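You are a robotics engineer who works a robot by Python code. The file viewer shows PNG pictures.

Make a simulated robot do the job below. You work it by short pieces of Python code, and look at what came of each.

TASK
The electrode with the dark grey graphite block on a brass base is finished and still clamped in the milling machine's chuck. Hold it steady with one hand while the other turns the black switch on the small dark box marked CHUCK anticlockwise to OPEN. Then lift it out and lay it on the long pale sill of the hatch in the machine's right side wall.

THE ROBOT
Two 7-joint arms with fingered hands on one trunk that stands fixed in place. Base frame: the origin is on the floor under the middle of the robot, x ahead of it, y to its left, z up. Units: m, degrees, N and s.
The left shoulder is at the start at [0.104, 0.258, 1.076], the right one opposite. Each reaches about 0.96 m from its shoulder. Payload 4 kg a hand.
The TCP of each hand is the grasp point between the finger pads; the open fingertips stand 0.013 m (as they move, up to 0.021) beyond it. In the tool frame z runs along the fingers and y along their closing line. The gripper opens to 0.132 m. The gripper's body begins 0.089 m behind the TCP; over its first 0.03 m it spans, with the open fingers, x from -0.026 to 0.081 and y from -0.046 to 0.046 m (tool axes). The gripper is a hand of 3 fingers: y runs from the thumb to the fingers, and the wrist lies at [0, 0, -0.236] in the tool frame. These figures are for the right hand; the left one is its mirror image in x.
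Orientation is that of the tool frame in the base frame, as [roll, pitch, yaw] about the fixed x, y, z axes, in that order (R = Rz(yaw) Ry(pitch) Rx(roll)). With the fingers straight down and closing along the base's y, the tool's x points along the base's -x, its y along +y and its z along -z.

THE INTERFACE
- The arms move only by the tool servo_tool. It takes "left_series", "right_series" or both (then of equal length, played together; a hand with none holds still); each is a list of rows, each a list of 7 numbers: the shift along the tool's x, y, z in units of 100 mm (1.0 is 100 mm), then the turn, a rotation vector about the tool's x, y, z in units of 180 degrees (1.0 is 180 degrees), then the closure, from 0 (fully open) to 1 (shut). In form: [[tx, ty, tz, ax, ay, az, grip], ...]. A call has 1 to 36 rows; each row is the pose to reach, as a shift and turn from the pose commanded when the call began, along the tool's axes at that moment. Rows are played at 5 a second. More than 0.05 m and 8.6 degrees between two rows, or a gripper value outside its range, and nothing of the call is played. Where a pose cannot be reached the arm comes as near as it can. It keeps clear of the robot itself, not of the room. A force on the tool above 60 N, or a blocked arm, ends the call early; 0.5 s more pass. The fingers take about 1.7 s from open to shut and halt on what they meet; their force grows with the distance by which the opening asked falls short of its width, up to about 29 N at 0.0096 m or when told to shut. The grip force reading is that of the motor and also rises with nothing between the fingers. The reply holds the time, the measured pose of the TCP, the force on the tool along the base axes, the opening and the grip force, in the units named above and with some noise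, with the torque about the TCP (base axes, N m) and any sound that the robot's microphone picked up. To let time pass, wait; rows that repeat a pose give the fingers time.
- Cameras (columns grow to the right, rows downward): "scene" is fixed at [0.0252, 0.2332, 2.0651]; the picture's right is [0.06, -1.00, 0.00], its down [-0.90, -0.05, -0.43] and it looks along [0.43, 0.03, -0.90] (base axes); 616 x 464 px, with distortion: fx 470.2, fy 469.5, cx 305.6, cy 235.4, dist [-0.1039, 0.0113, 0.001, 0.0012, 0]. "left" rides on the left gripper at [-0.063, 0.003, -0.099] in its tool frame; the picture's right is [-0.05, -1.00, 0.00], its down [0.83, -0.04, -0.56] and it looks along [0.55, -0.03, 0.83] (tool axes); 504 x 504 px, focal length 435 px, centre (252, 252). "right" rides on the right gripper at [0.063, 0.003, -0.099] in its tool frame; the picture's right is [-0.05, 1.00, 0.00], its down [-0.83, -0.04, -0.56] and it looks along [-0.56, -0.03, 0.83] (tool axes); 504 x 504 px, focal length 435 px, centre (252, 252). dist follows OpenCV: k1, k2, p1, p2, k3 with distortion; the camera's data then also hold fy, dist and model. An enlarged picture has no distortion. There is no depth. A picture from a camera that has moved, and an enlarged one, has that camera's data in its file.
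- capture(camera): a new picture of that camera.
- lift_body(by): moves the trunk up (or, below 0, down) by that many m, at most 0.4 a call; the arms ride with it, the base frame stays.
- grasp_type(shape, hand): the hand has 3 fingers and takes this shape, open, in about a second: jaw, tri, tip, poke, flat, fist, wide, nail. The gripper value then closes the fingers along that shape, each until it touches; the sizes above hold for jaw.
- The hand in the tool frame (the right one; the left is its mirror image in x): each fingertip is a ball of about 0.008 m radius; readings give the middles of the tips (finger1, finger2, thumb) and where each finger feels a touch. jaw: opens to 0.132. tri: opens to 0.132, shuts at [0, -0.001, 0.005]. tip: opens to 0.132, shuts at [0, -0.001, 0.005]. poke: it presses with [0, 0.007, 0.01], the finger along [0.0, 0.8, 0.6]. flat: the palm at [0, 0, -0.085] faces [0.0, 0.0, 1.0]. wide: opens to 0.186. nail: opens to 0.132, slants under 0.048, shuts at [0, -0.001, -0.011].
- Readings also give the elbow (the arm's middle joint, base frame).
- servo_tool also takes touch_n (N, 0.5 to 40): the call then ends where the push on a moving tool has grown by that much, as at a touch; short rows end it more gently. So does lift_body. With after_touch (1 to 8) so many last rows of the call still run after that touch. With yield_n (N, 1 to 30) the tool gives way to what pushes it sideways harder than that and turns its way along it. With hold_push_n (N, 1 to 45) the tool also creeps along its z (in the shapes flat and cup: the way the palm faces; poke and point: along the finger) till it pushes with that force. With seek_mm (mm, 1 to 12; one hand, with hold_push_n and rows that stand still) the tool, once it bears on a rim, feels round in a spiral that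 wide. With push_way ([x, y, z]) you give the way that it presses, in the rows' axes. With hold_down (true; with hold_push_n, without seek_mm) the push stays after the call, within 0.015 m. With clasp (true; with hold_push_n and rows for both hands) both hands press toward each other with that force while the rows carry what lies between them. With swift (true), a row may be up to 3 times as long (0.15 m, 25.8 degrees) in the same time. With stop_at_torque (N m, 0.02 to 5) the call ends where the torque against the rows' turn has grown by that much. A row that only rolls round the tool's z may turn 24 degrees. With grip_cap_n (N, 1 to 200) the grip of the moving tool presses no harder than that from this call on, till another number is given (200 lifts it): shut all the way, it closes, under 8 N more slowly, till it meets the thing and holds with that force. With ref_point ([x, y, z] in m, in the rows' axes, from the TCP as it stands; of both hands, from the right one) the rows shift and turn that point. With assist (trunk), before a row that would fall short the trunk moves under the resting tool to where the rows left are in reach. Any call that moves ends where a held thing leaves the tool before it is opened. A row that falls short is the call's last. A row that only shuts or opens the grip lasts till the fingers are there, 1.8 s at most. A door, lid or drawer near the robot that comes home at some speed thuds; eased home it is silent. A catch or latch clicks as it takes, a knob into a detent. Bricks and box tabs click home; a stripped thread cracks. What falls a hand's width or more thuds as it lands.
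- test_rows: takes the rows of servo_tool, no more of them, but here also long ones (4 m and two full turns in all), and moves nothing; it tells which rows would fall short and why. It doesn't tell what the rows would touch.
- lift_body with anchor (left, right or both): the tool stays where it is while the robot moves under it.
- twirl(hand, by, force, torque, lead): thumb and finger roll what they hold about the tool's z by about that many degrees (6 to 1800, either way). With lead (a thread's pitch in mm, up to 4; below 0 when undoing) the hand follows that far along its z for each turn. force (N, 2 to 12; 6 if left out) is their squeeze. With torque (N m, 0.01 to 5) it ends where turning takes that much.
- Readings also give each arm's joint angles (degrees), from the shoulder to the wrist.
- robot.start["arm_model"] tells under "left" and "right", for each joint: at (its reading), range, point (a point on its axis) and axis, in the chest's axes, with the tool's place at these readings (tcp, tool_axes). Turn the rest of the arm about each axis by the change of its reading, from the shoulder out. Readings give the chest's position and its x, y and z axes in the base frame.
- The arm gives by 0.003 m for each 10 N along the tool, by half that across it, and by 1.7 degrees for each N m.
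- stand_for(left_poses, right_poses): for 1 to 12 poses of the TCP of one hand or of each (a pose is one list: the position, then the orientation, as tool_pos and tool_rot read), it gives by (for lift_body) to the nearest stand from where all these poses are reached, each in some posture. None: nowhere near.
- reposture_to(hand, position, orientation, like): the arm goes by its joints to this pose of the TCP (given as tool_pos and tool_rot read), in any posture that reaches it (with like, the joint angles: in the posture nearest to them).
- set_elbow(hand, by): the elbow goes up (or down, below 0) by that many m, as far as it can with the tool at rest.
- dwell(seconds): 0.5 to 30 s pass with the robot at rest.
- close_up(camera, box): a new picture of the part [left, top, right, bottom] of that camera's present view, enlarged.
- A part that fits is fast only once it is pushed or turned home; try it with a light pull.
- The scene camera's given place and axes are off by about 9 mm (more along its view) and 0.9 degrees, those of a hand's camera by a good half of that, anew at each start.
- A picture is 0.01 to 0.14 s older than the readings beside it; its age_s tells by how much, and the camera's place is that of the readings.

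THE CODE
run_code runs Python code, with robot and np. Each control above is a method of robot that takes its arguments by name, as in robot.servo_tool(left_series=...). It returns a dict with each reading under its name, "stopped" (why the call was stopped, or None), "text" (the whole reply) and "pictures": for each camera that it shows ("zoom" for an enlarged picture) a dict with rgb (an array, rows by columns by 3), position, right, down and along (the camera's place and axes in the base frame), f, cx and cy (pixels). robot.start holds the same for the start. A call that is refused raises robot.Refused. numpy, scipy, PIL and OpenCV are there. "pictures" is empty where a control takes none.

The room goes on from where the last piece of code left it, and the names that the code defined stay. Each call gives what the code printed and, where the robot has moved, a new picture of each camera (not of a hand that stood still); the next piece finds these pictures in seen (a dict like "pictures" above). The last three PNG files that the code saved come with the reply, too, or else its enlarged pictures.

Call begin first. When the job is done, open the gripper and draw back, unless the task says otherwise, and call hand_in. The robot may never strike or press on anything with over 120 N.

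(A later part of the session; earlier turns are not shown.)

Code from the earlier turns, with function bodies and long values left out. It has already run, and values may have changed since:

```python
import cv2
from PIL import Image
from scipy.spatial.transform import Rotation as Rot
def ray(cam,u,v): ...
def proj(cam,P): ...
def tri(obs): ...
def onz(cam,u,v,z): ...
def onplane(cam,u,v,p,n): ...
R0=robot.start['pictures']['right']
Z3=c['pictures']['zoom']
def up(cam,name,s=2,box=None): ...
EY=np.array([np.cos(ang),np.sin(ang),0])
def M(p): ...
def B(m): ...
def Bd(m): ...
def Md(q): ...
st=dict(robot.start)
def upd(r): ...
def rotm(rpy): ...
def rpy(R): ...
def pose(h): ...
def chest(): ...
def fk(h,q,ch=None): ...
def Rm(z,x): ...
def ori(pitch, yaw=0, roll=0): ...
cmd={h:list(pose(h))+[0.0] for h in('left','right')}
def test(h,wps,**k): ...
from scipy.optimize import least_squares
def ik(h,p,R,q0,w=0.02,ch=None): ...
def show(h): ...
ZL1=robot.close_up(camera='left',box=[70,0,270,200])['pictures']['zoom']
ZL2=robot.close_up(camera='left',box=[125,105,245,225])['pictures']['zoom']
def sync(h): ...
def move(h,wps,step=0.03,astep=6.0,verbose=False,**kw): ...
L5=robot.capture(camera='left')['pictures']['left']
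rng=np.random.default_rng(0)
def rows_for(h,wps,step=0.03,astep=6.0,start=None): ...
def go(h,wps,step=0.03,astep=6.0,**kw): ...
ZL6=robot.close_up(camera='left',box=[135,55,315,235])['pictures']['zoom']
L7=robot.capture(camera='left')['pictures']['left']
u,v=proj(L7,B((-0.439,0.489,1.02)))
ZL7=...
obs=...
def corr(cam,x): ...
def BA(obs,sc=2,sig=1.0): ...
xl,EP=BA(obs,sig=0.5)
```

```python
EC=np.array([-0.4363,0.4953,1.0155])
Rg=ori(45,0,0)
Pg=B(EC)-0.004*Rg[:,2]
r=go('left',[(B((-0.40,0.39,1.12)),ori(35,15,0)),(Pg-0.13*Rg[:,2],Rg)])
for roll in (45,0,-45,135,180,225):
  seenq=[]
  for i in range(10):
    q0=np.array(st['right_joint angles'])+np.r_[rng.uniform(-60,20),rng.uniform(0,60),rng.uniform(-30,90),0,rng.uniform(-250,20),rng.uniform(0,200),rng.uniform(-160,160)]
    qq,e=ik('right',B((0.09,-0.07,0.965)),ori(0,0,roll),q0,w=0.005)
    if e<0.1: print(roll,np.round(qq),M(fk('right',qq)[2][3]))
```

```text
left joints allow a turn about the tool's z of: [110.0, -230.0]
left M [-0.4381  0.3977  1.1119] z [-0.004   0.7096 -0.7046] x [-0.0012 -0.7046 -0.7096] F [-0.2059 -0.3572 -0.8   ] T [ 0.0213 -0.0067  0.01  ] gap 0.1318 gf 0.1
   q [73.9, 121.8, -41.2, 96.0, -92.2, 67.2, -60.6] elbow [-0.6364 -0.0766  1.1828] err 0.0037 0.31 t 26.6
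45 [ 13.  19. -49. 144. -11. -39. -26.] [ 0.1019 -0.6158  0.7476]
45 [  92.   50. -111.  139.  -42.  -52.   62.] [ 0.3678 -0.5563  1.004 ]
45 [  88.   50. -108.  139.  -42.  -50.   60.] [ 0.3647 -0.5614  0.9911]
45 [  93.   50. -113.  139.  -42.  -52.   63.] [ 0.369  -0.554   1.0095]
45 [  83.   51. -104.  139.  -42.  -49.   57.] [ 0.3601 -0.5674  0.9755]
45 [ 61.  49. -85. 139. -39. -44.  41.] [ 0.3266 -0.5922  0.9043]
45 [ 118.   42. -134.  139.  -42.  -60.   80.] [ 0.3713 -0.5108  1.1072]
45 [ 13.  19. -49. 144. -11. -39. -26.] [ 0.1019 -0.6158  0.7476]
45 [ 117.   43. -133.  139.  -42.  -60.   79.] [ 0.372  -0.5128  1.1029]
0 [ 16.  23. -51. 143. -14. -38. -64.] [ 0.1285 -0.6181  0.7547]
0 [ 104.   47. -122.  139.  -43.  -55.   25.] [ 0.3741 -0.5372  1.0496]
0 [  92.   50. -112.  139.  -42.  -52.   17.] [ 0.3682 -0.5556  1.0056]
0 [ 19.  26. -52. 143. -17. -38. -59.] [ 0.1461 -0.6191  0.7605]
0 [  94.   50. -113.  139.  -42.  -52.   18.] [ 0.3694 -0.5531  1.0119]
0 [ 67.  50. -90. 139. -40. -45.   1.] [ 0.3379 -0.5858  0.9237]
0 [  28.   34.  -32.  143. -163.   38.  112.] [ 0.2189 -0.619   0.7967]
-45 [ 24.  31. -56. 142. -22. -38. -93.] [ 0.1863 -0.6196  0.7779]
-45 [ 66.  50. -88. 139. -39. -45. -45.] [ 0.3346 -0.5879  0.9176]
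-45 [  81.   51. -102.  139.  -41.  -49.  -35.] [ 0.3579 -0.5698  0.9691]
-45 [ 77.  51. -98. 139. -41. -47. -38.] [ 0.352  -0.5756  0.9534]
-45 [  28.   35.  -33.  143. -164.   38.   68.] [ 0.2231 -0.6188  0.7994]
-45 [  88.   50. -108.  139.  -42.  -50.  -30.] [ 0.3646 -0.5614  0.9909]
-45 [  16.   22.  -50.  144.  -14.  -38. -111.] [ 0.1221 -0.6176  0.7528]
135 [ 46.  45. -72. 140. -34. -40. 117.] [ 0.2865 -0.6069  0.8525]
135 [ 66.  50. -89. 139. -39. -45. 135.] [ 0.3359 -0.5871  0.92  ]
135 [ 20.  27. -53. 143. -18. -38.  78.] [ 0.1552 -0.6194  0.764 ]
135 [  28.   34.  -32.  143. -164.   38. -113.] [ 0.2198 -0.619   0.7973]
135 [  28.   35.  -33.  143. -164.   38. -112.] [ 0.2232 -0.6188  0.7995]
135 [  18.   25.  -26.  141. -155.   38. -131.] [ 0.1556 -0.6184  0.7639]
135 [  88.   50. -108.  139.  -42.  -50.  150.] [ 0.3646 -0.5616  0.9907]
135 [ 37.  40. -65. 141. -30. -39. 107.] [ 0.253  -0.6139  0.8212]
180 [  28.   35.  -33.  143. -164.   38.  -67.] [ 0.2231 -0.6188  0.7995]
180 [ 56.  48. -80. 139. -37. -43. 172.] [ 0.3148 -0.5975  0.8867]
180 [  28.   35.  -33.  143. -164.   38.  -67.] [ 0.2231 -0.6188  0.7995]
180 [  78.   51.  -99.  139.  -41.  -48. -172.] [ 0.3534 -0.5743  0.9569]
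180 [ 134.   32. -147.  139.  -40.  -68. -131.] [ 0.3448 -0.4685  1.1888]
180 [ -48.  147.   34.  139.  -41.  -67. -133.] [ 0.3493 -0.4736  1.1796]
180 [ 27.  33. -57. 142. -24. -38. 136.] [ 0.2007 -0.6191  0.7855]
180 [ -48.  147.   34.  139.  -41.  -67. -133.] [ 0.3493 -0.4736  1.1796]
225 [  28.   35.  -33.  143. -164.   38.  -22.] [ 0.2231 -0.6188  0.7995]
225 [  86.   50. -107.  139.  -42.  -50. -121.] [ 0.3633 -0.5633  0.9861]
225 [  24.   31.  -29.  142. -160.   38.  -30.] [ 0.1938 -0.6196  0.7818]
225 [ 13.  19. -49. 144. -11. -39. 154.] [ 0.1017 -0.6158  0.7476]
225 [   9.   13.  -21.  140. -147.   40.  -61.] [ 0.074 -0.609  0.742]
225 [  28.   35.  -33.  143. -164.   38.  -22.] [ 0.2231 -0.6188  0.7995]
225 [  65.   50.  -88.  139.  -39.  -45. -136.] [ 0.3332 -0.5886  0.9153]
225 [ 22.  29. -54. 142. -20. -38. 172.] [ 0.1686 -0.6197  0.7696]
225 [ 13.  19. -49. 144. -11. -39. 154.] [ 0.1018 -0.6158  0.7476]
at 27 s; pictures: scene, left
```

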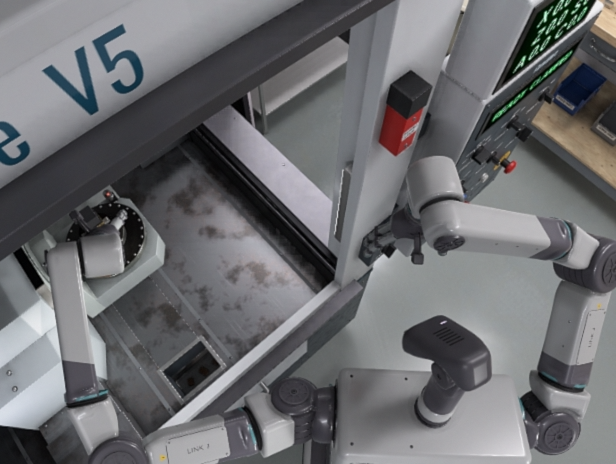

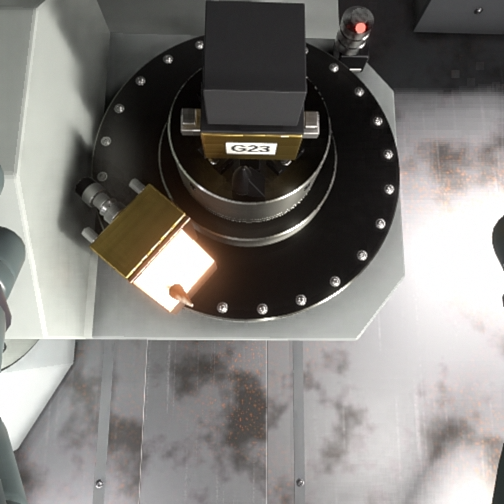

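```python
r=go('right',[(B((0.03,-0.17,1.19)),ori(75,-25,0)),(B((0.06,-0.19,1.10)),ori(58,0,0))])
R1=robot.capture(camera='right')['pictures']['right'];up(R1,'r1.png',2)
```

```text
NOT MOVED right hand would fall short: row 11 (row 11: joint 4 at its end (1 is at the shoulder); short by 0.007 m and 2.0 degrees; another posture of the arm reaches the last pose; with assist the robot looks for a place from which the rows are in reach)
right fingertips at the last pose, as now bent (base frame): [[0.326, 0.025, 1.09], [0.34, 0.039, 1.102], [0.436, -0.075, 1.097]]
Traceback (most recent call last):
  File "code20", line 2, in <module>
    r=go('right',[(B((0.03,-0.17,1.19)),ori(75,-25,0)),(B((0.06,-0.19,1.10)),ori(58,0,0))])
  File "code15", line 23, in go
    print('NOT MOVED',t['text']);raise RuntimeError('unreachable')
                                 ^^^^^^^^^^^^^^^^^^^^^^^^^^^^^^^^^
RuntimeError: unreachable
at 27 s; pictures: scene
```

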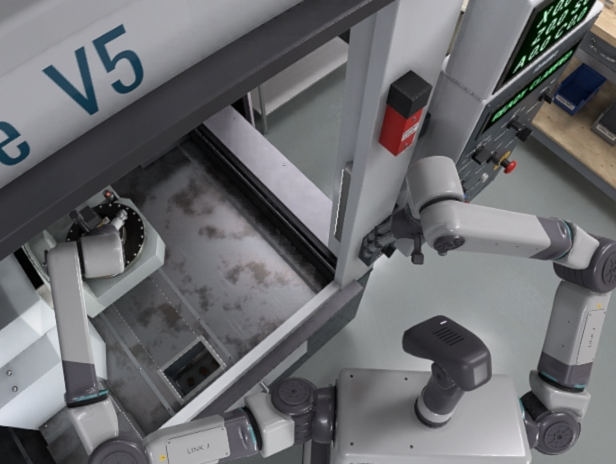

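```python
def sim(h,wps,q=None,ch=None,n=4,start=None):
    q=np.array(st[h+'_joint angles']) if q is None else q
    pp,Rp=(start or cmd[h])[:2]
    for w in wps:
        p,R=w[:2];rv=Rot.from_matrix(Rp.T@R).as_rotvec()
        for i in range(1,n+1):
            t=i/n;q,e=ik(h,pp+(p-pp)*t,Rp@Rot.from_rotvec(rv*t).as_matrix(),q,ch=ch)
            pts=fk(h,q,ch)[2]
            print(np.round(q),round(e,2),'elb',M(pts[3]),'wr',M(pts[5]),round(np.linalg.norm(pts[5]-pts[1]),3))
        pp,Rp=p,R
    return q
sim('right',[(B((0.03,-0.17,1.19)),ori(75,-25,0)),(B((0.06,-0.19,1.10)),ori(58,0,0))])
def P6(p,R): return [float(x) for x in list(p)+list(rpy(R))]
print(robot.stand_for(left_poses=[P6(Pg,Rg)],right_poses=[P6(B((0.09,-0.13,0.965)),ori(0,0,45)),P6(B((0.09,-0.07,0.965)),ori(0,0,-45))])['text'])
```

```text
[ 141.   12.  -63.   98.  127. -114.    7.] 0.0 elb [ 0.2543 -0.3889  1.2776] wr [ 0.0162 -0.142   1.4495] 0.557
[ 140.   15.  -62.  104.  126. -112.    4.] 0.0 elb [ 0.2672 -0.4007  1.2725] wr [ 0.0109 -0.1694  1.4401] 0.53
[ 139.   18.  -60.  111.  124. -111.    2.] 0.0 elb [ 0.2795 -0.4127  1.2665] wr [ 0.0069 -0.1973  1.4297] 0.503
[ 138.   21.  -58.  117.  122. -109.   -1.] 0.0 elb [ 0.2913 -0.4249  1.2596] wr [ 0.0042 -0.2255  1.4183] 0.476
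[ 134.   25.  -57.  125.  118. -105.   -6.] 0.0 elb [ 0.312  -0.4391  1.2375] wr [ 0.0151 -0.2496  1.3906] 0.438
[ 129.   30.  -56.  132.  113. -101.  -11.] 0.0 elb [ 0.3312 -0.4562  1.2129] wr [ 0.0281 -0.2728  1.3617] 0.401
[125.  35. -55. 139. 109. -97. -17.] 0.0 elb [ 0.3483 -0.4774  1.1855] wr [ 0.0431 -0.2948  1.3316] 0.364
[170.  47. -96. 144. 123. -61. -36.] 0.4 elb [ 0.2783 -0.6275  1.3037] wr [ 0.0605 -0.3114  1.3037] 0.334
by: 0.1
at 27 s; pictures: scene
```

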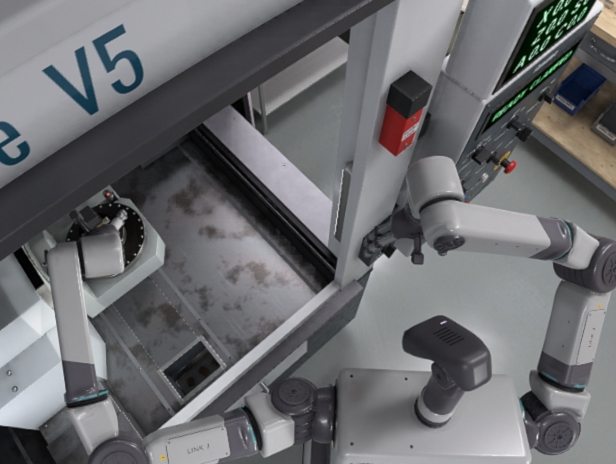

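```python
r=upd(robot.lift_body(by=0.15,anchor='both'));print(r['text'])
show('left');show('right')
for h in('left','right'):
    print(M(fk(h,st[h+'_joint angles'])[2][1]))
```

```text
time: 29.4
left_tool_pos: [0.4601, 0.7442, 1.1107]
left_tool_rot: [179.6, 45.0, -136.1]
left_wrist_force: [0.1, -0.4, 0.2]
left_torque: [0.03, 0.05, 0.0]
left_finger_gap: 0.1318
left_gripper_force: 0.1
left_shape: jaw
left_fingertips: [[-0.0126, 0.0741, 0.0056], [0.0111, 0.0742, 0.0051], [-0.0004, -0.0746, 0.0036]]
left_joint angles: [64.3, 111.1, -59.4, 98.1, -108.9, 53.9, -46.1]
left_elbow: [-0.0353, 0.5853, 1.3066]
right_tool_pos: [0.412, 0.057, 1.2194]
right_tool_rot: [-179.9, -0.2, 180.0]
right_wrist_force: [0.0, -0.2, 0.2]
right_torque: [-0.02, -0.04, 0.01]
right_finger_gap: 0.132
right_gripper_force: 0.0
right_shape: jaw
right_fingertips: [[0.0119, 0.074, 0.0051], [-0.0123, 0.0744, 0.0053], [-0.0002, -0.0747, 0.0035]]
right_joint angles: [119.1, 15.3, -79.3, 105.6, 117.0, -99.2, 4.6]
right_elbow: [0.3451, -0.3184, 1.386]
trunk travel left (down, up): [-0.275, 0.187]
chest position: [0.0044, 0.0031, 1.2458]
chest axes: [[0.9955, -0.0003, -0.0948], [0.0, 1.0, -0.0024], [0.0948, 0.0024, 0.9955]]
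left M [-0.4374  0.3971  1.1107] z [-0.0057  0.7071 -0.7071] x [-0.0012 -0.7071 -0.7071] F [ 0.3572 -0.2059  0.2   ] T [-0.0151  0.0563  0.    ] gap 0.1318 gf 0.1
   q [64.3, 111.1, -59.4, 98.1, -108.9, 53.9, -46.1] elbow [-0.6672 -0.0696  1.3066] err 0.0036 0.34 t 29.4
right M [ 0.0235 -0.1149  1.2194] z [-0.0012 -0.0037 -1.    ] x [-0.6947 -0.7193  0.0035] F [ 0.1439 -0.1389  0.2   ] T [ 0.0149 -0.0422  0.01  ] gap 0.132 gf 0.0
   q [119.1, 15.3, -79.3, 105.6, 117.0, -99.2, 4.6] elbow [ 0.2471 -0.4238  1.386 ] err 0.0024 0.1 t 29.4
[-0.3804 -0.242   1.2423]
[-0.0087 -0.6006  1.2426]
at 29 s; pictures: scene
```

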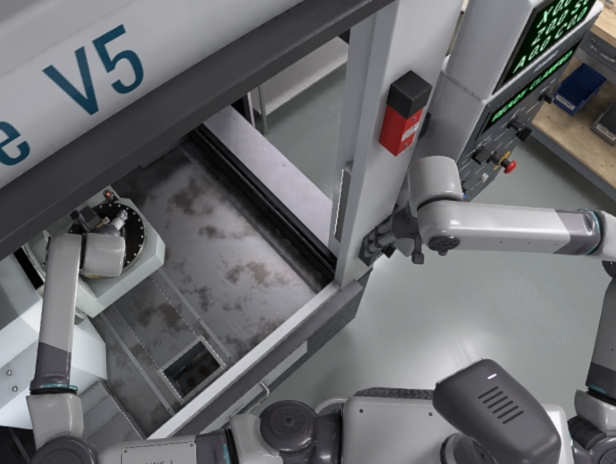

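```python
wp=[(B((0.03,-0.15,1.19)),ori(85,-25,0)),(B((0.04,-0.17,1.08)),ori(72,0,0))]
sim('right',wp,n=2)
r=go('right',wp)
R1=robot.capture(camera='right')['pictures']['right'];up(R1,'r1.png',2)
```

```text
[117.  18. -79. 112. 114. -98.  -3.] 0.0 elb [ 0.2594 -0.4352  1.3736] wr [ 0.0211 -0.1416  1.4418] 0.501
[116.  22. -79. 119. 111. -96. -10.] 0.0 elb [ 0.2738 -0.4516  1.3624] wr [ 0.0213 -0.1687  1.4254] 0.47
[110.  29. -83. 130.  99. -88. -18.] 0.0 elb [ 0.2977 -0.4779  1.3286] wr [ 0.0276 -0.2067  1.3665] 0.415
[105.  35. -89. 140.  84. -80. -28.] 0.0 elb [ 0.3165 -0.5102  1.2918] wr [ 0.04   -0.2431  1.3047] 0.366
right joints allow a turn about the tool's z of: [200.0, -140.0]
right M [ 0.0403 -0.1726  1.0802] z [-0.004   0.3107 -0.9505] x [ 0.0017 -0.9505 -0.3107] F [ 0.3075 -1.4091  0.2   ] T [0.0065 0.0355 0.01  ] gap 0.132 gf 0.1
   q [103.6, 36.2, -88.8, 140.6, 83.2, -79.6, -28.1] elbow [ 0.3205 -0.5158  1.2926] err 0.0027 0.27 t 32.4
at 32 s; pictures: scene, right, r1.png
```

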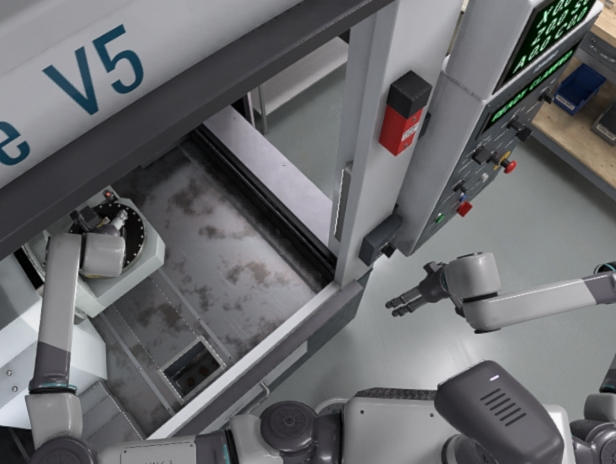

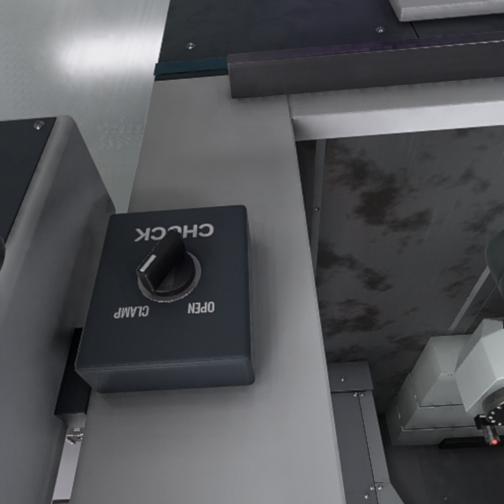

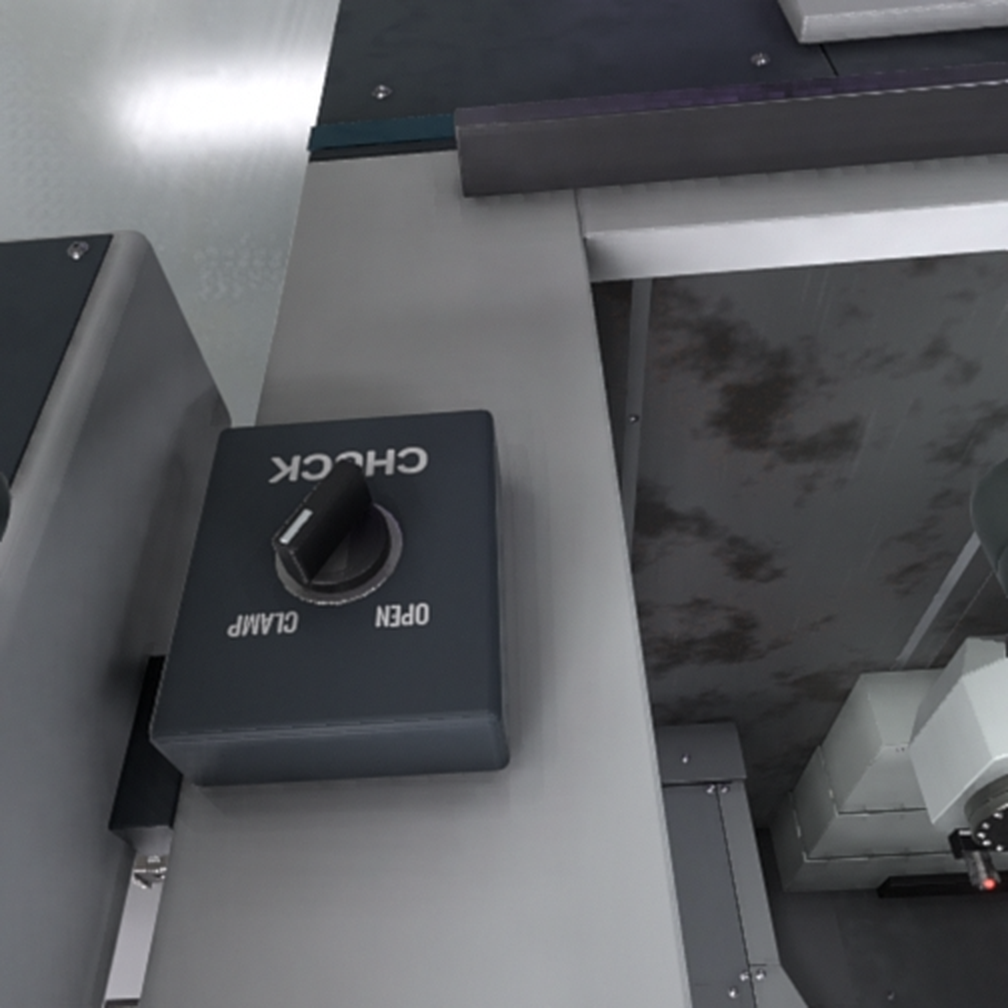

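```python
ZR1=robot.close_up(camera='right',box=[65,195,270,400])['pictures']['zoom'];up(ZR1,'zr1.png',2)
Z7=robot.close_up(camera='scene',box=[350,185,480,285])['pictures']['zoom'];up(Z7,'z7.png',1.5)
up(Z3,'z3.png',2)
```

```text
at 32 s; pictures: zr1.png, z7.png, z3.png
```

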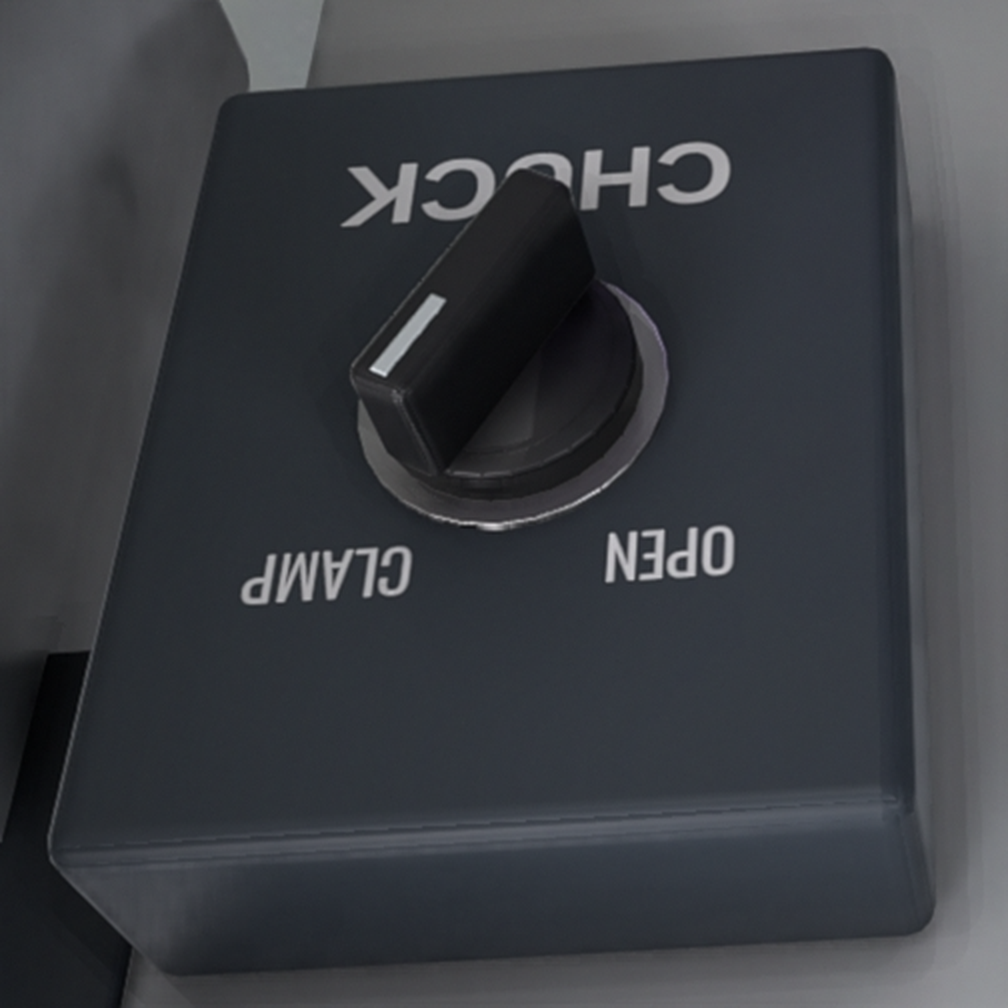

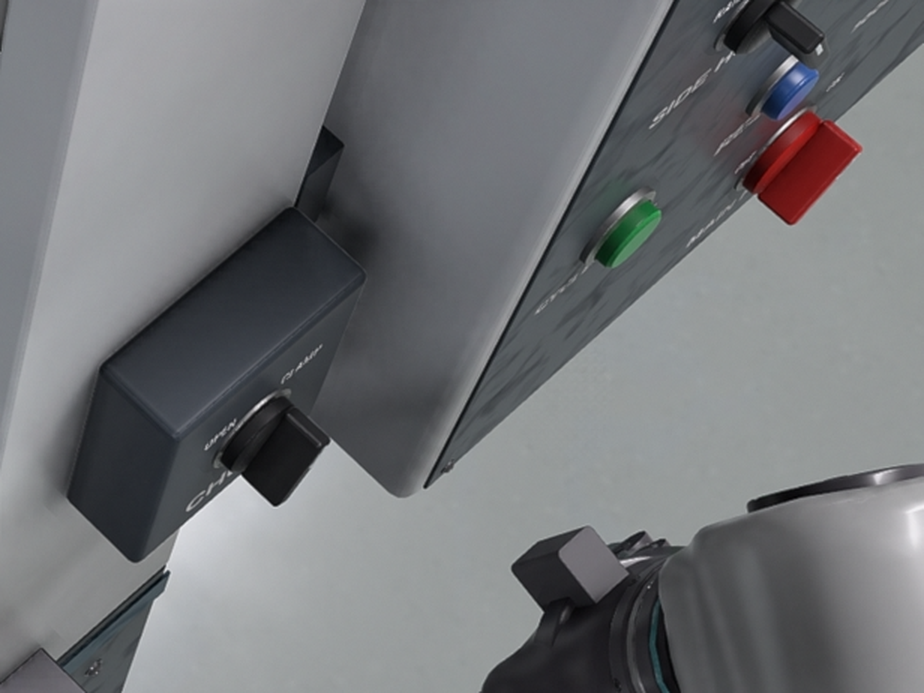

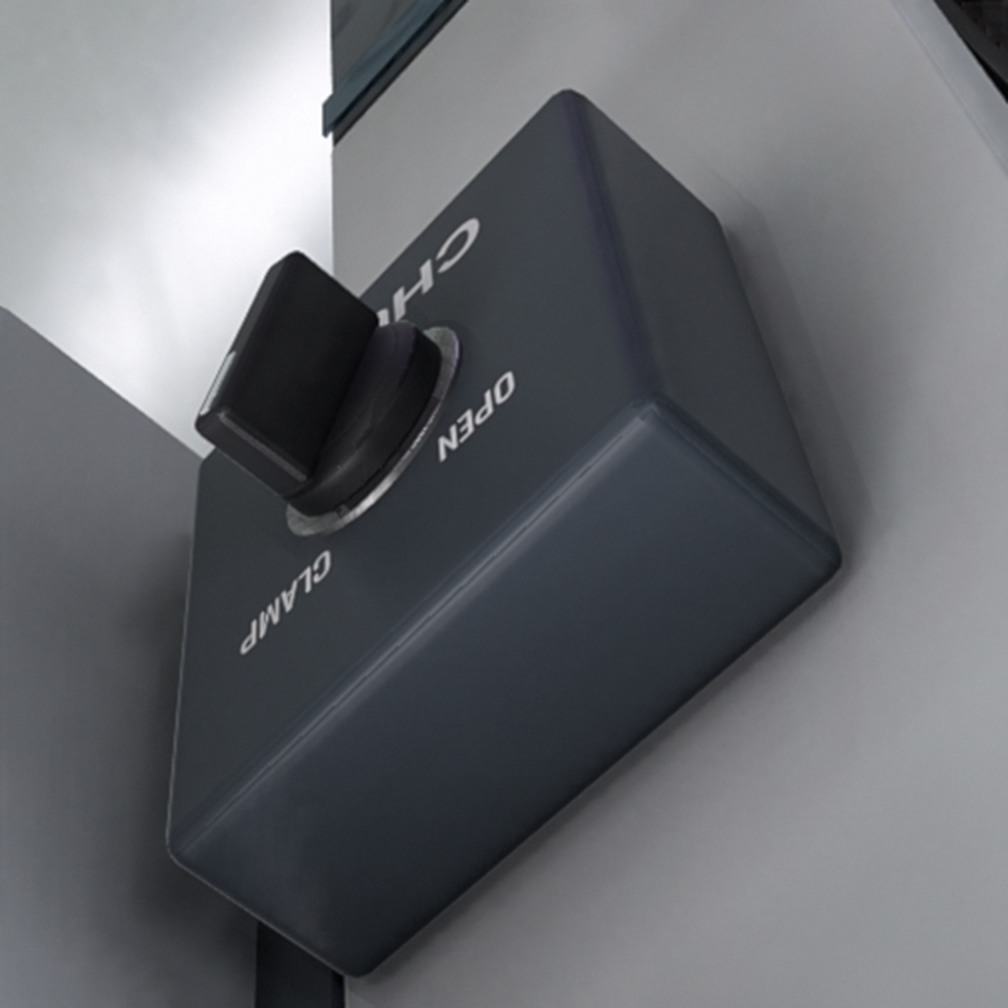

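```python
K={'mark_top':((381,374),(203,413),(322,447)),'mark_bot':((437,296),(233,352),(309,468)),
'kn_topL':((401,393),(213,414),(321,448)),'kn_topR':((352,375),(197,425),(329,440)),'kn_botL':((568,186),(300,251),(277,505)),
'kn_rootL':((444,470),(309,478),(284,413)),
'N':((606,582),(439,461),(237,421)),'C':((728,170),(478,226),(187,508)),
'blf':((885,50),(570,90),(138,561)),'tlf':((905,803),(655,402),(176,438)),'trf':((50,850),(168,848),(366,275)),'tlb':((932,925),(841,558),(101,368)),'trb':((170,975),(355,976),(294,207))}
for k,(a_,b_,c_) in K.items():
    P,e=tri([(ZR1,a_[0]/2,a_[1]/2),(Z3,b_[0]/2,b_[1]/2)])
    P2,e2=tri([(ZR1,a_[0]/2,a_[1]/2),(Z3,b_[0]/2,b_[1]/2),(Z7,c_[0]/1.5,c_[1]/1.5)])
    print(k,M(P),e,M(P2),e2)
print('panel screw',[ (M(P),e) for P,e in [tri([(R1,78/2,250/2),(Z7,449/1.5,467/1.5)]),tri([(R1,78/2,250/2),(R0,343/2,381/2)])]])
print('panel corner',[ (M(P),e) for P,e in [tri([(R1,135/2,232/2),(Z7,402/1.5,497/1.5)]),tri([(R1,135/2,232/2),(R0,374/2,354/2)])]])
print('green',[ (M(P),e) for P,e in [tri([(R0,211/2,611/2),(Z7,634/1.5,237/1.5)])]])
```

```text
mark_top [ 0.1044 -0.0685  1.0114] [0.0005, 0.0005] [ 0.1032 -0.065   1.0073] [0.0034, 0.0033, 0.0059]
mark_bot [ 0.0987 -0.0686  1.0004] [0.0011, 0.0011] [ 0.0978 -0.0654  0.9962] [0.0036, 0.0025, 0.0051]
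kn_topL [ 0.1022 -0.0681  1.014 ] [0.0002, 0.0002] [ 0.1009 -0.0653  1.0105] [0.0029, 0.003, 0.0054]
kn_topR [ 0.1076 -0.0675  1.0105] [0.0011, 0.0011] [ 0.1065 -0.0645  1.0069] [0.0036, 0.0024, 0.0052]
kn_botL [ 0.0851 -0.0675  0.9834] [0.001, 0.001] [ 0.0845 -0.0645  0.9791] [0.0028, 0.0022, 0.0038]
kn_rootL [ 0.1012 -0.0499  1.0125] [0.0005, 0.0005] [ 0.1004 -0.0466  1.0088] [0.0028, 0.0027, 0.0047]
N [ 0.0818 -0.0423  1.0243] [0.0007, 0.0007] [ 0.0804 -0.0397  1.0212] [0.0032, 0.0023, 0.0049]
C [ 0.0692 -0.0425  0.9599] [0.001, 0.001] [ 0.0685 -0.0385  0.9542] [0.003, 0.0026, 0.0039]
blf [ 0.0472 -0.0407  0.9364] [0.0012, 0.0012] [ 0.0467 -0.0371  0.9311] [0.0025, 0.0022, 0.0026]
tlf [ 0.0468 -0.0391  1.0525] [0.0006, 0.0006] [ 0.0456 -0.0369  1.0502] [0.0023, 0.0017, 0.0032]
trf [ 0.1435 -0.0385  1.0539] [0.0007, 0.0007] [ 0.1417 -0.0369  1.0525] [0.0032, 0.002, 0.0052]
tlb [ 0.0452 -0.004   1.053 ] [0.0005, 0.0005] [ 0.0442 -0.0008  1.0502] [0.0023, 0.002, 0.0032]
trb [ 0.1414 -0.0028  1.0553] [0.0004, 0.0004] [ 0.1401 -0.001   1.0538] [0.0025, 0.0019, 0.0043]
panel screw [(array([ 0.1903, -0.0789,  0.8829]), [0.0051, 0.0051]), (array([ 0.1904, -0.0837,  0.8903]), [0.0012, 0.0012])]
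panel corner [(array([ 0.177 , -0.0717,  0.8615]), [0.0057, 0.0057]), (array([ 0.1755, -0.0779,  0.872 ]), [0.0023, 0.0023])]
green [(array([ 0.208 , -0.0927,  1.0731]), [0.0021, 0.0021])]
at 32 s; pictures: none, as the robot has not moved
```

```python
wp=[(B((0.05,-0.135,1.03)),ori(72,0,0),0.6),(B((0.07,-0.125,0.96)),ori(55,0,0)),(B((0.085,-0.125,0.95)),ori(30,0,10)),(B((0.0955,-0.125,0.9965)),ori(0,0,30))]
sim('right',wp,n=3)
t=test('right',wp)
```

```text
[102.  34. -91. 138.  80. -79. -29.] 0.0 elb [ 0.3152 -0.5034  1.2831] wr [ 0.0433 -0.2314  1.2881] 0.377
[101.  33. -93. 135.  78. -77. -30.] 0.0 elb [ 0.3138 -0.4964  1.2747] wr [ 0.0467 -0.2197  1.2714] 0.387
[ 99.  32. -95. 133.  75. -76. -30.] 0.0 elb [ 0.312  -0.4893  1.2664] wr [ 0.05   -0.2081  1.2547] 0.399
[ 95.  35. -99. 136.  63. -71. -29.] 0.0 elb [ 0.3183 -0.5071  1.2446] wr [ 0.0567 -0.2266  1.2231] 0.382
[  91.   38. -103.  137.   50.  -67.  -27.] 0.0 elb [ 0.322  -0.5256  1.22  ] wr [ 0.0633 -0.2441  1.1893] 0.37
[  86.   41. -106.  136.   37.  -62.  -25.] 0.0 elb [ 0.3227 -0.5451  1.1936] wr [ 0.07   -0.2606  1.1536] 0.363
[  79.   45. -106.  137.   22.  -57.  -20.] 0.0 elb [ 0.3212 -0.5777  1.1663] wr [ 0.077  -0.2872  1.1285] 0.348
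[  71.   49. -105.  136.    5.  -51.  -13.] 0.0 elb [ 0.3142 -0.6085  1.139 ] wr [ 0.082  -0.3104  1.0999] 0.339
[  62.   52. -102.  133.  -12.  -44.   -4.] 0.0 elb [ 0.3024 -0.636   1.1127] wr [ 0.085  -0.3297  1.0681] 0.339
[ 51.  54. -94. 129. -30. -35.  11.] 0.0 elb [ 0.2866 -0.6673  1.0905] wr [ 0.0934 -0.347   1.0464] 0.341
[ 40.  55. -84. 124. -52. -28.  33.] 0.0 elb [ 0.2671 -0.6888  1.067 ] wr [ 0.0969 -0.3577  1.0219] 0.349
[ 38.  54. -81. 120. -77. -29.  62.] 0.0 elb [ 0.2631 -0.6894  1.0613] wr [ 0.0955 -0.3613  0.9965] 0.363
17 every row is in reach
right fingertips at the last pose, as now bent (base frame): [[0.409, 0.051, 1.024], [0.417, 0.042, 1.044], [0.502, -0.047, 0.96]]
at 32 s; pictures: scene
```

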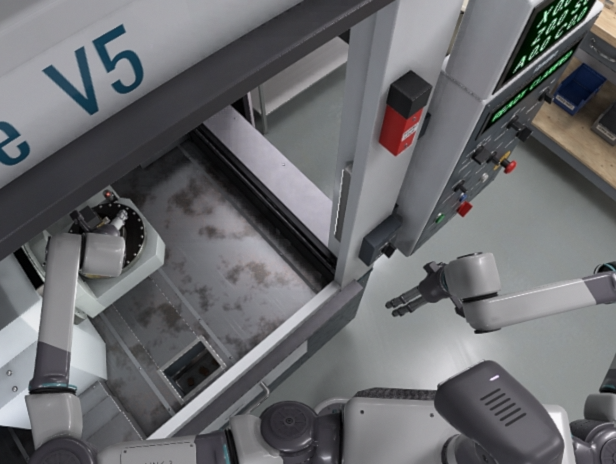

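```python
r=go('right',wp,step=0.02,astep=5,touch_n=None) if False else go('right',wp,step=0.02,astep=5)
print(st['right_fingertips'])
R2=robot.capture(camera='right')['pictures']['right'];up(R2,'r2.png',2)
show('left')
```

```text
right joints allow a turn about the tool's z of: [280.0, -240.0]
right M [ 0.0956 -0.1262  0.9959] z [0.0002 1.     0.0009] x [-0.503   0.0009 -0.8643] F [ 0.3473  0.3597 -1.3   ] T [ 0.0568 -0.0132  0.02  ] gap 0.0517 gf 0.1
   q [32.8, 54.1, -75.1, 120.7, -77.4, -27.0, 60.9] elbow [ 0.2538 -0.6991  1.0487] err 0.0013 0.21 t 37.2
[[0.012, 0.0339, 0.0056], [-0.0117, 0.0343, 0.0053], [0.0003, -0.035, 0.0041]]
left M [-0.4377  0.3972  1.1104] z [-0.004   0.7071 -0.7071] x [-0.0012 -0.7071 -0.7071] F [-1.0642  0.1936 -0.2   ] T [-0.0079  0.0494 -0.02  ] gap 0.1318 gf 0.1
   q [63.2, 111.1, -58.7, 97.8, -108.6, 53.4, -46.1] elbow [-0.6665 -0.068   1.3084] err 0.0036 0.24 t 37.2
at 37 s; pictures: scene, right, r2.png
```

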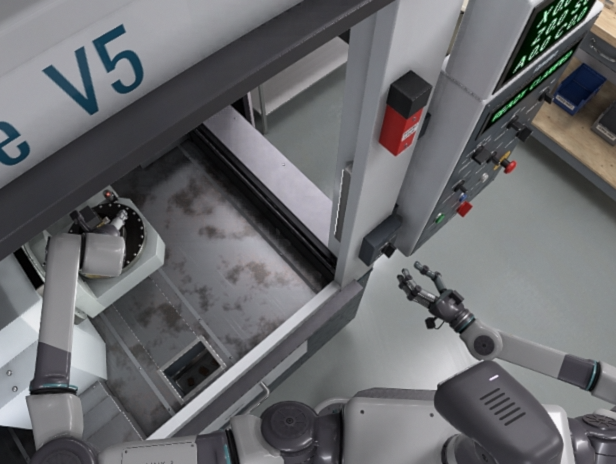

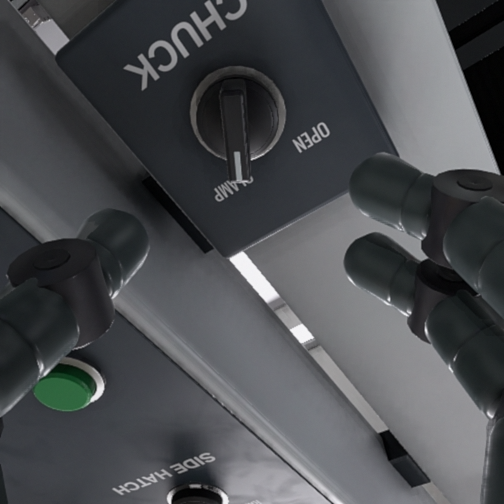

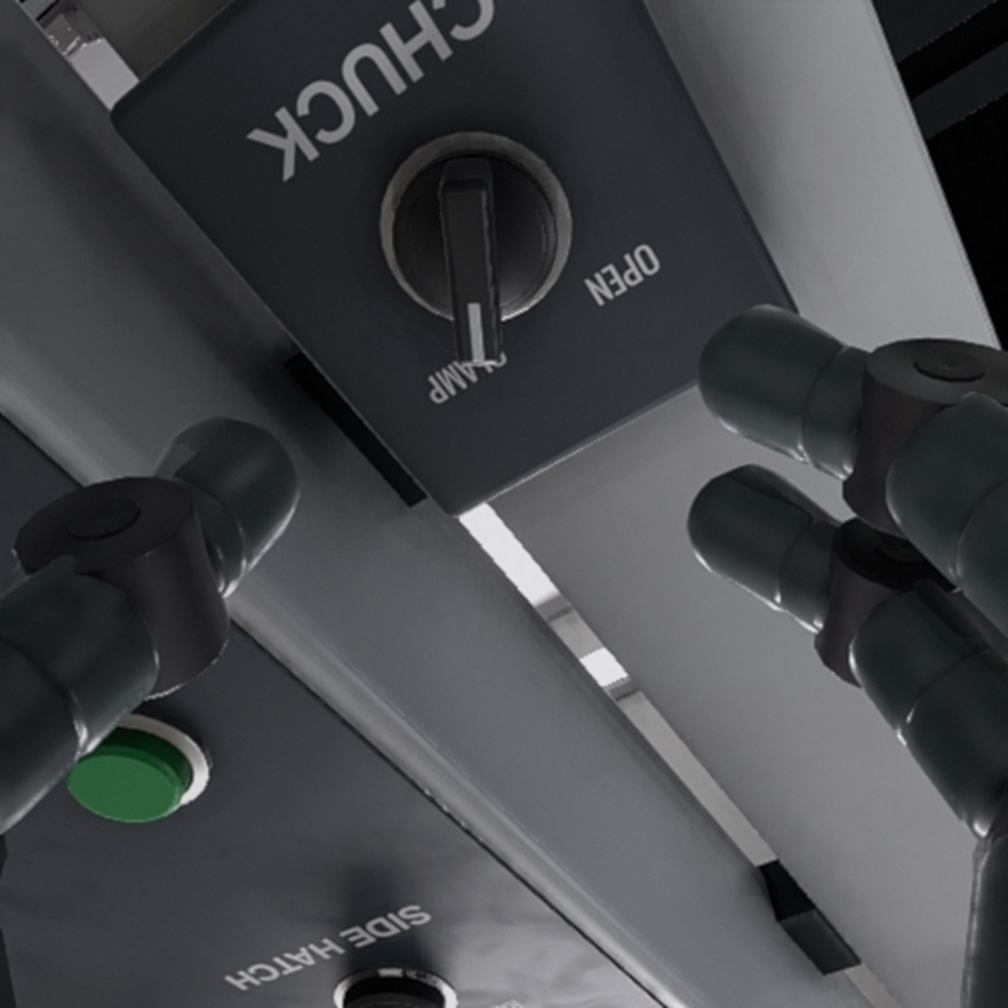

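```python
ZR2=robot.close_up(camera='right',box=[115,20,345,250])['pictures']['zoom'];up(ZR2,'zr2.png',2)
p,R=pose('right')
for ft in st['right_fingertips']:
    P=p+R@np.array(ft);print(proj(R2,P)*2, 0.008/np.linalg.norm(P-R2['position'])*435*2)
```

```text
[749.8317 359.1619] 57.58466474448726
[736.2809 508.9191] 52.64750684303814
[248.8103 465.3984] 54.74135088573525
at 37 s; pictures: zr2.png
```

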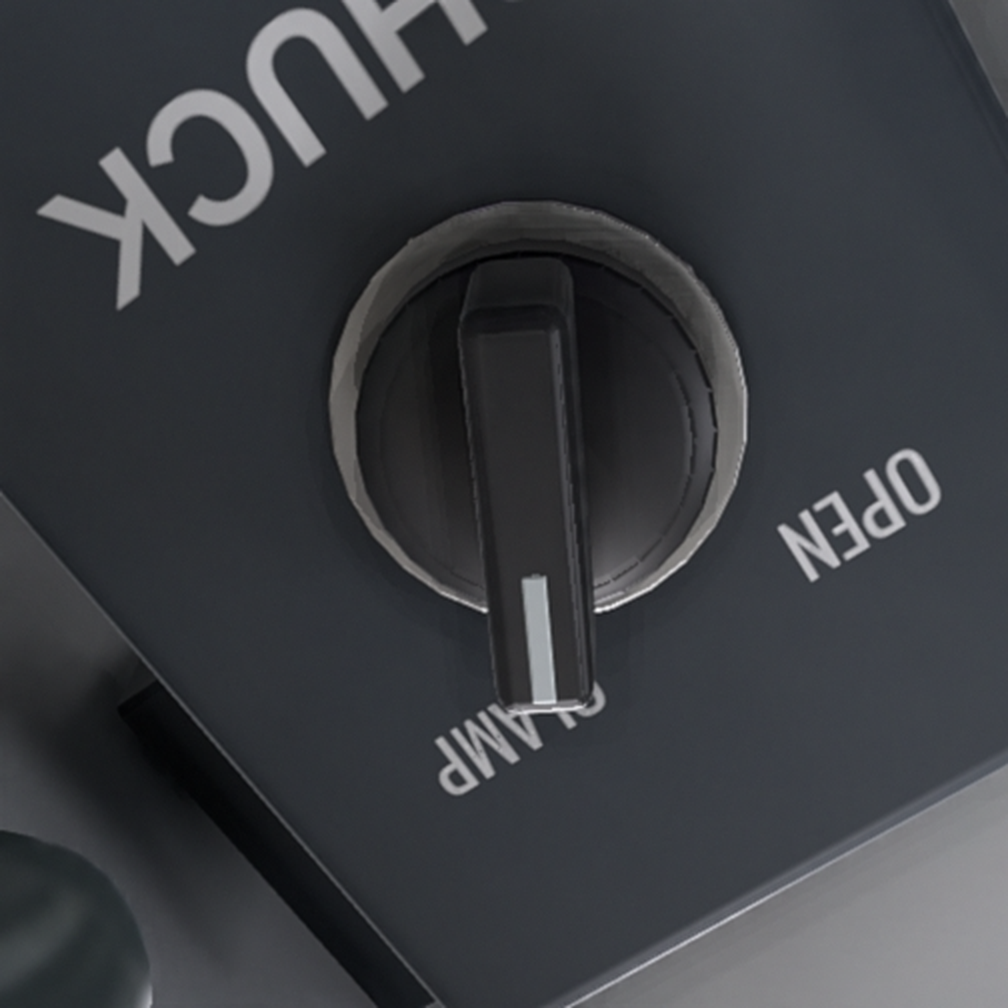

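```python
obsR={'mark_top':[(ZR1,381,374),(Z3,203,413),(ZR2,545,703)],'mark_bot':[(ZR1,437,296),(Z3,233,352),(ZR2,534,577)],
'kn_botL':[(ZR1,568,186),(Z3,300,251),(ZR2,562,312)],'kn_topL':[(ZR1,401,393),(Z3,213,414),(ZR2,592,708)],
'kn_botR':[(ZR1,516,168),(ZR2,462,312)],'kn_topR':[(ZR1,352,375),(Z3,197,425),(ZR2,499,710)],
'N':[(ZR1,606,582),(Z3,439,461),(ZR2,810,582)],'N2':[(ZR1,609,533),(Z3,443,441),(ZR2,779,528)],
'K1':[(ZR1,342,227),(ZR2,119,309)],'K2':[(ZR1,349,168),(ZR2,39,211)],
'P':[(ZR1,243,597),(Z3,241,651),(ZR2,450,794)],
'trf':[(ZR1,50,850),(Z3,168,848),(R2,452,514)],'brf':[(ZR1,223,97),(R2,112,115)]}
xr,KP=BA(obsR,sig=0.5)
c=(KP['kn_botL']+KP['kn_botR']+KP['kn_topL']+KP['kn_topR'])/4;print('centre',M(c))
d=Md(KP['kn_topL']+KP['kn_topR']-KP['kn_botL']-KP['kn_botR'])/2;print(d,np.degrees(np.arctan2(d[0],d[2])))
R2c=corr(R2,xr)
for ft in st['right_fingertips']:
    P=p+R@np.array(ft);print(proj(R2c,P)*2)
ZR2c=corr(ZR2,xr)
print('ring centre',[M(onplane(ZR2c,u/2,v/2,KP['N']-EY*0.001,EY)) for u,v in [(330,410),(748,410),(535,200),(545,617)]])
```

```text
cam [ 0.0039 -0.001   0.0026] [-0.0648  0.2588  0.1452] rms 0.18939998135808167
mark_top [ 0.1064 -0.0644  1.0054] [ 0.1015 -0.063   1.0065]
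mark_bot [ 0.1003 -0.0649  0.9946] [ 0.0955 -0.0634  0.9958]
kn_botL [ 0.0861 -0.0639  0.9773] [ 0.0814 -0.0624  0.9787]
kn_topL [ 0.1036 -0.0642  1.0084] [ 0.0988 -0.0628  1.0094]
kn_botR [ 0.094  -0.0583  0.9723] [ 0.0884 -0.0616  0.9745]
kn_topR [ 0.11   -0.0632  1.0041] [ 0.1051 -0.0618  1.0051]
N [ 0.0831 -0.038   1.019 ] [ 0.0784 -0.0368  1.02  ]
N2 [ 0.0829 -0.0375  1.0121] [ 0.0783 -0.0364  1.0132]
K1 [ 0.1265 -0.0311  0.9578] [ 0.1196 -0.0355  0.9607]
K2 [ 0.127  -0.0313  0.9467] [ 0.12   -0.0358  0.95  ]
P [ 0.1284 -0.0371  1.0186] [ 0.1232 -0.036   1.0195]
trf [ 0.1458 -0.0343  1.0496] [ 0.1405 -0.0333  1.0501]
brf [ 0.1498 -0.0276  0.9279] [ 0.1417 -0.0327  0.932 ]
centre [ 0.0934 -0.0621  0.9919]
[ 0.017  -0.0003  0.0307] 29.05323004618283
[720.5016 362.4423]
[709.5905 514.7337]
[209.9759 471.8451]
ring centre [array([ 0.1084, -0.0378,  0.9789]), array([ 0.0747, -0.0378,  1.0011]), array([ 0.0812, -0.0378,  0.974 ]), array([ 0.1029, -0.0378,  1.0078])]
at 37 s; pictures: none, as the robot has not moved
```

```python
def BA2(obs,fixed,sc=2,sig=0.5,sigf=0.5):
    ks=list(obs);P0=np.array([tri([(c,u/sc,v/sc) for c,u,v in obs[k]])[0] for k in ks])
    def f(x):
        res=[x[:3]/0.003,x[3:6]/np.radians(0.35)]
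        for c,u,v,P in fixed:
            o,d=ray(corr(c,x[:6]),u/sc,v/sc);res.append(np.cross(P-o,d)/(0.001*sigf))
        for i,k in enumerate(ks):
            P=x[6+3*i:9+3*i]
            for c,u,v in obs[k]:
                o,d=ray(corr(c,x[:6]),u/sc,v/sc);res.append(np.cross(P-o,d)/(0.001*sig))
        return np.concatenate(res)
    s=least_squares(f,np.r_[np.zeros(6),P0.ravel()])
    print('cam',s.x[:3],np.degrees(s.x[3:6]),'rms',np.sqrt(np.mean(s.fun[6:]**2))*sig)
    out={}
    for i,k in enumerate(ks):
        out[k]=s.x[6+3*i:9+3*i];print(k,M(out[k]))
    return s.x[:6],out
fx=[(R2,u,v,p+R@np.array(ft)) for (u,v),ft in zip([(755,366),(740,520),(242,475)],st['right_fingertips'])]
xr,KP=BA2(obsR,fx)
c=(KP['kn_botL']+KP['kn_botR']+KP['kn_topL']+KP['kn_topR'])/4;print('centre',M(c),'in tool',R.T@(c-p))
ZR2c=corr(ZR2,xr)
rc=np.array([M(onplane(ZR2c,u/2,v/2,KP['N']-EY*0.001,EY)) for u,v in [(330,410),(748,410),(535,200),(545,617)]]);print(rc.mean(0))
```

```text
cam [-0.0012 -0.003   0.0039] [-0.6419  0.815   0.7806] rms 0.2321237309246612
mark_top [ 0.1042 -0.0622  1.0052]
mark_bot [ 0.0982 -0.0624  0.9946]
kn_botL [ 0.084  -0.061   0.9777]
kn_topL [ 0.1016 -0.062   1.0082]
kn_botR [ 0.091  -0.06    0.9733]
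kn_topR [ 0.1079 -0.061   1.0039]
N [ 0.0813 -0.0361  1.0194]
N2 [ 0.0811 -0.0356  1.0126]
K1 [ 0.1218 -0.0343  0.9598]
K2 [ 0.122  -0.0345  0.9492]
P [ 0.126  -0.0354  1.0185]
trf [ 0.1435 -0.0332  1.0489]
brf [ 0.1433 -0.0316  0.9313]
centre [ 0.0961 -0.061   0.9908] in tool [ 0.0042 -0.0031  0.0652]
[ 0.0944 -0.0371  0.9895]
at 37 s; pictures: none, as the robot has not moved
```

```python
KC=np.array([0.0955,-0.060,0.9903])
sync('left')
r=go('left',[(Pg-0.10*Rg[:,2],Rg,0.35),(Pg-0.045*Rg[:,2],Rg),(Pg-0.045*Rg[:,2],Rg)],step=0.012)
print(M(Pg-0.045*Rg[:,2]),st['left_fingertips'])
L8=robot.capture(camera='left')['pictures']['left']
def overlay(cam,name,pts,s=2):
    im=cv2.resize(np.ascontiguousarray(cam['rgb']).astype('uint8'),None,fx=s,fy=s,interpolation=cv2.INTER_CUBIC)
    for P,col in pts:
        u,v=proj(cam,P)*s;cv2.circle(im,(int(u),int(v)),4,col,-1)
    Image.fromarray(im).save(name)
p,R=pose('left')
overlay(corr(L8,xl),'l8.png',[(P,(255,0,0)) for P in EP.values()]+[(p+R@np.array(ft),(0,255,0)) for ft in st['left_fingertips']])
```

```text
left joints allow a turn about the tool's z of: [120.0, -220.0]
left M [-0.436   0.4604  1.0512] z [ 0.0015  0.712  -0.7021] x [ 0.0037 -0.7021 -0.712 ] F [0.1365 0.2853 1.1   ] T [ 0.0216 -0.0208  0.01  ] gap 0.0836 gf 0.0
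   q [59.8, 100.7, -60.4, 84.0, -111.1, 47.2, -49.1] elbow [-0.6382 -0.0193  1.2761] err 0.0011 0.46 t 39.1
[-0.4363  0.4607  1.0501] [[-0.0122, 0.0503, 0.0053], [0.0126, 0.0498, 0.0064], [0.0002, -0.0519, 0.0052]]
at 39 s; pictures: scene, left, l8.png
```

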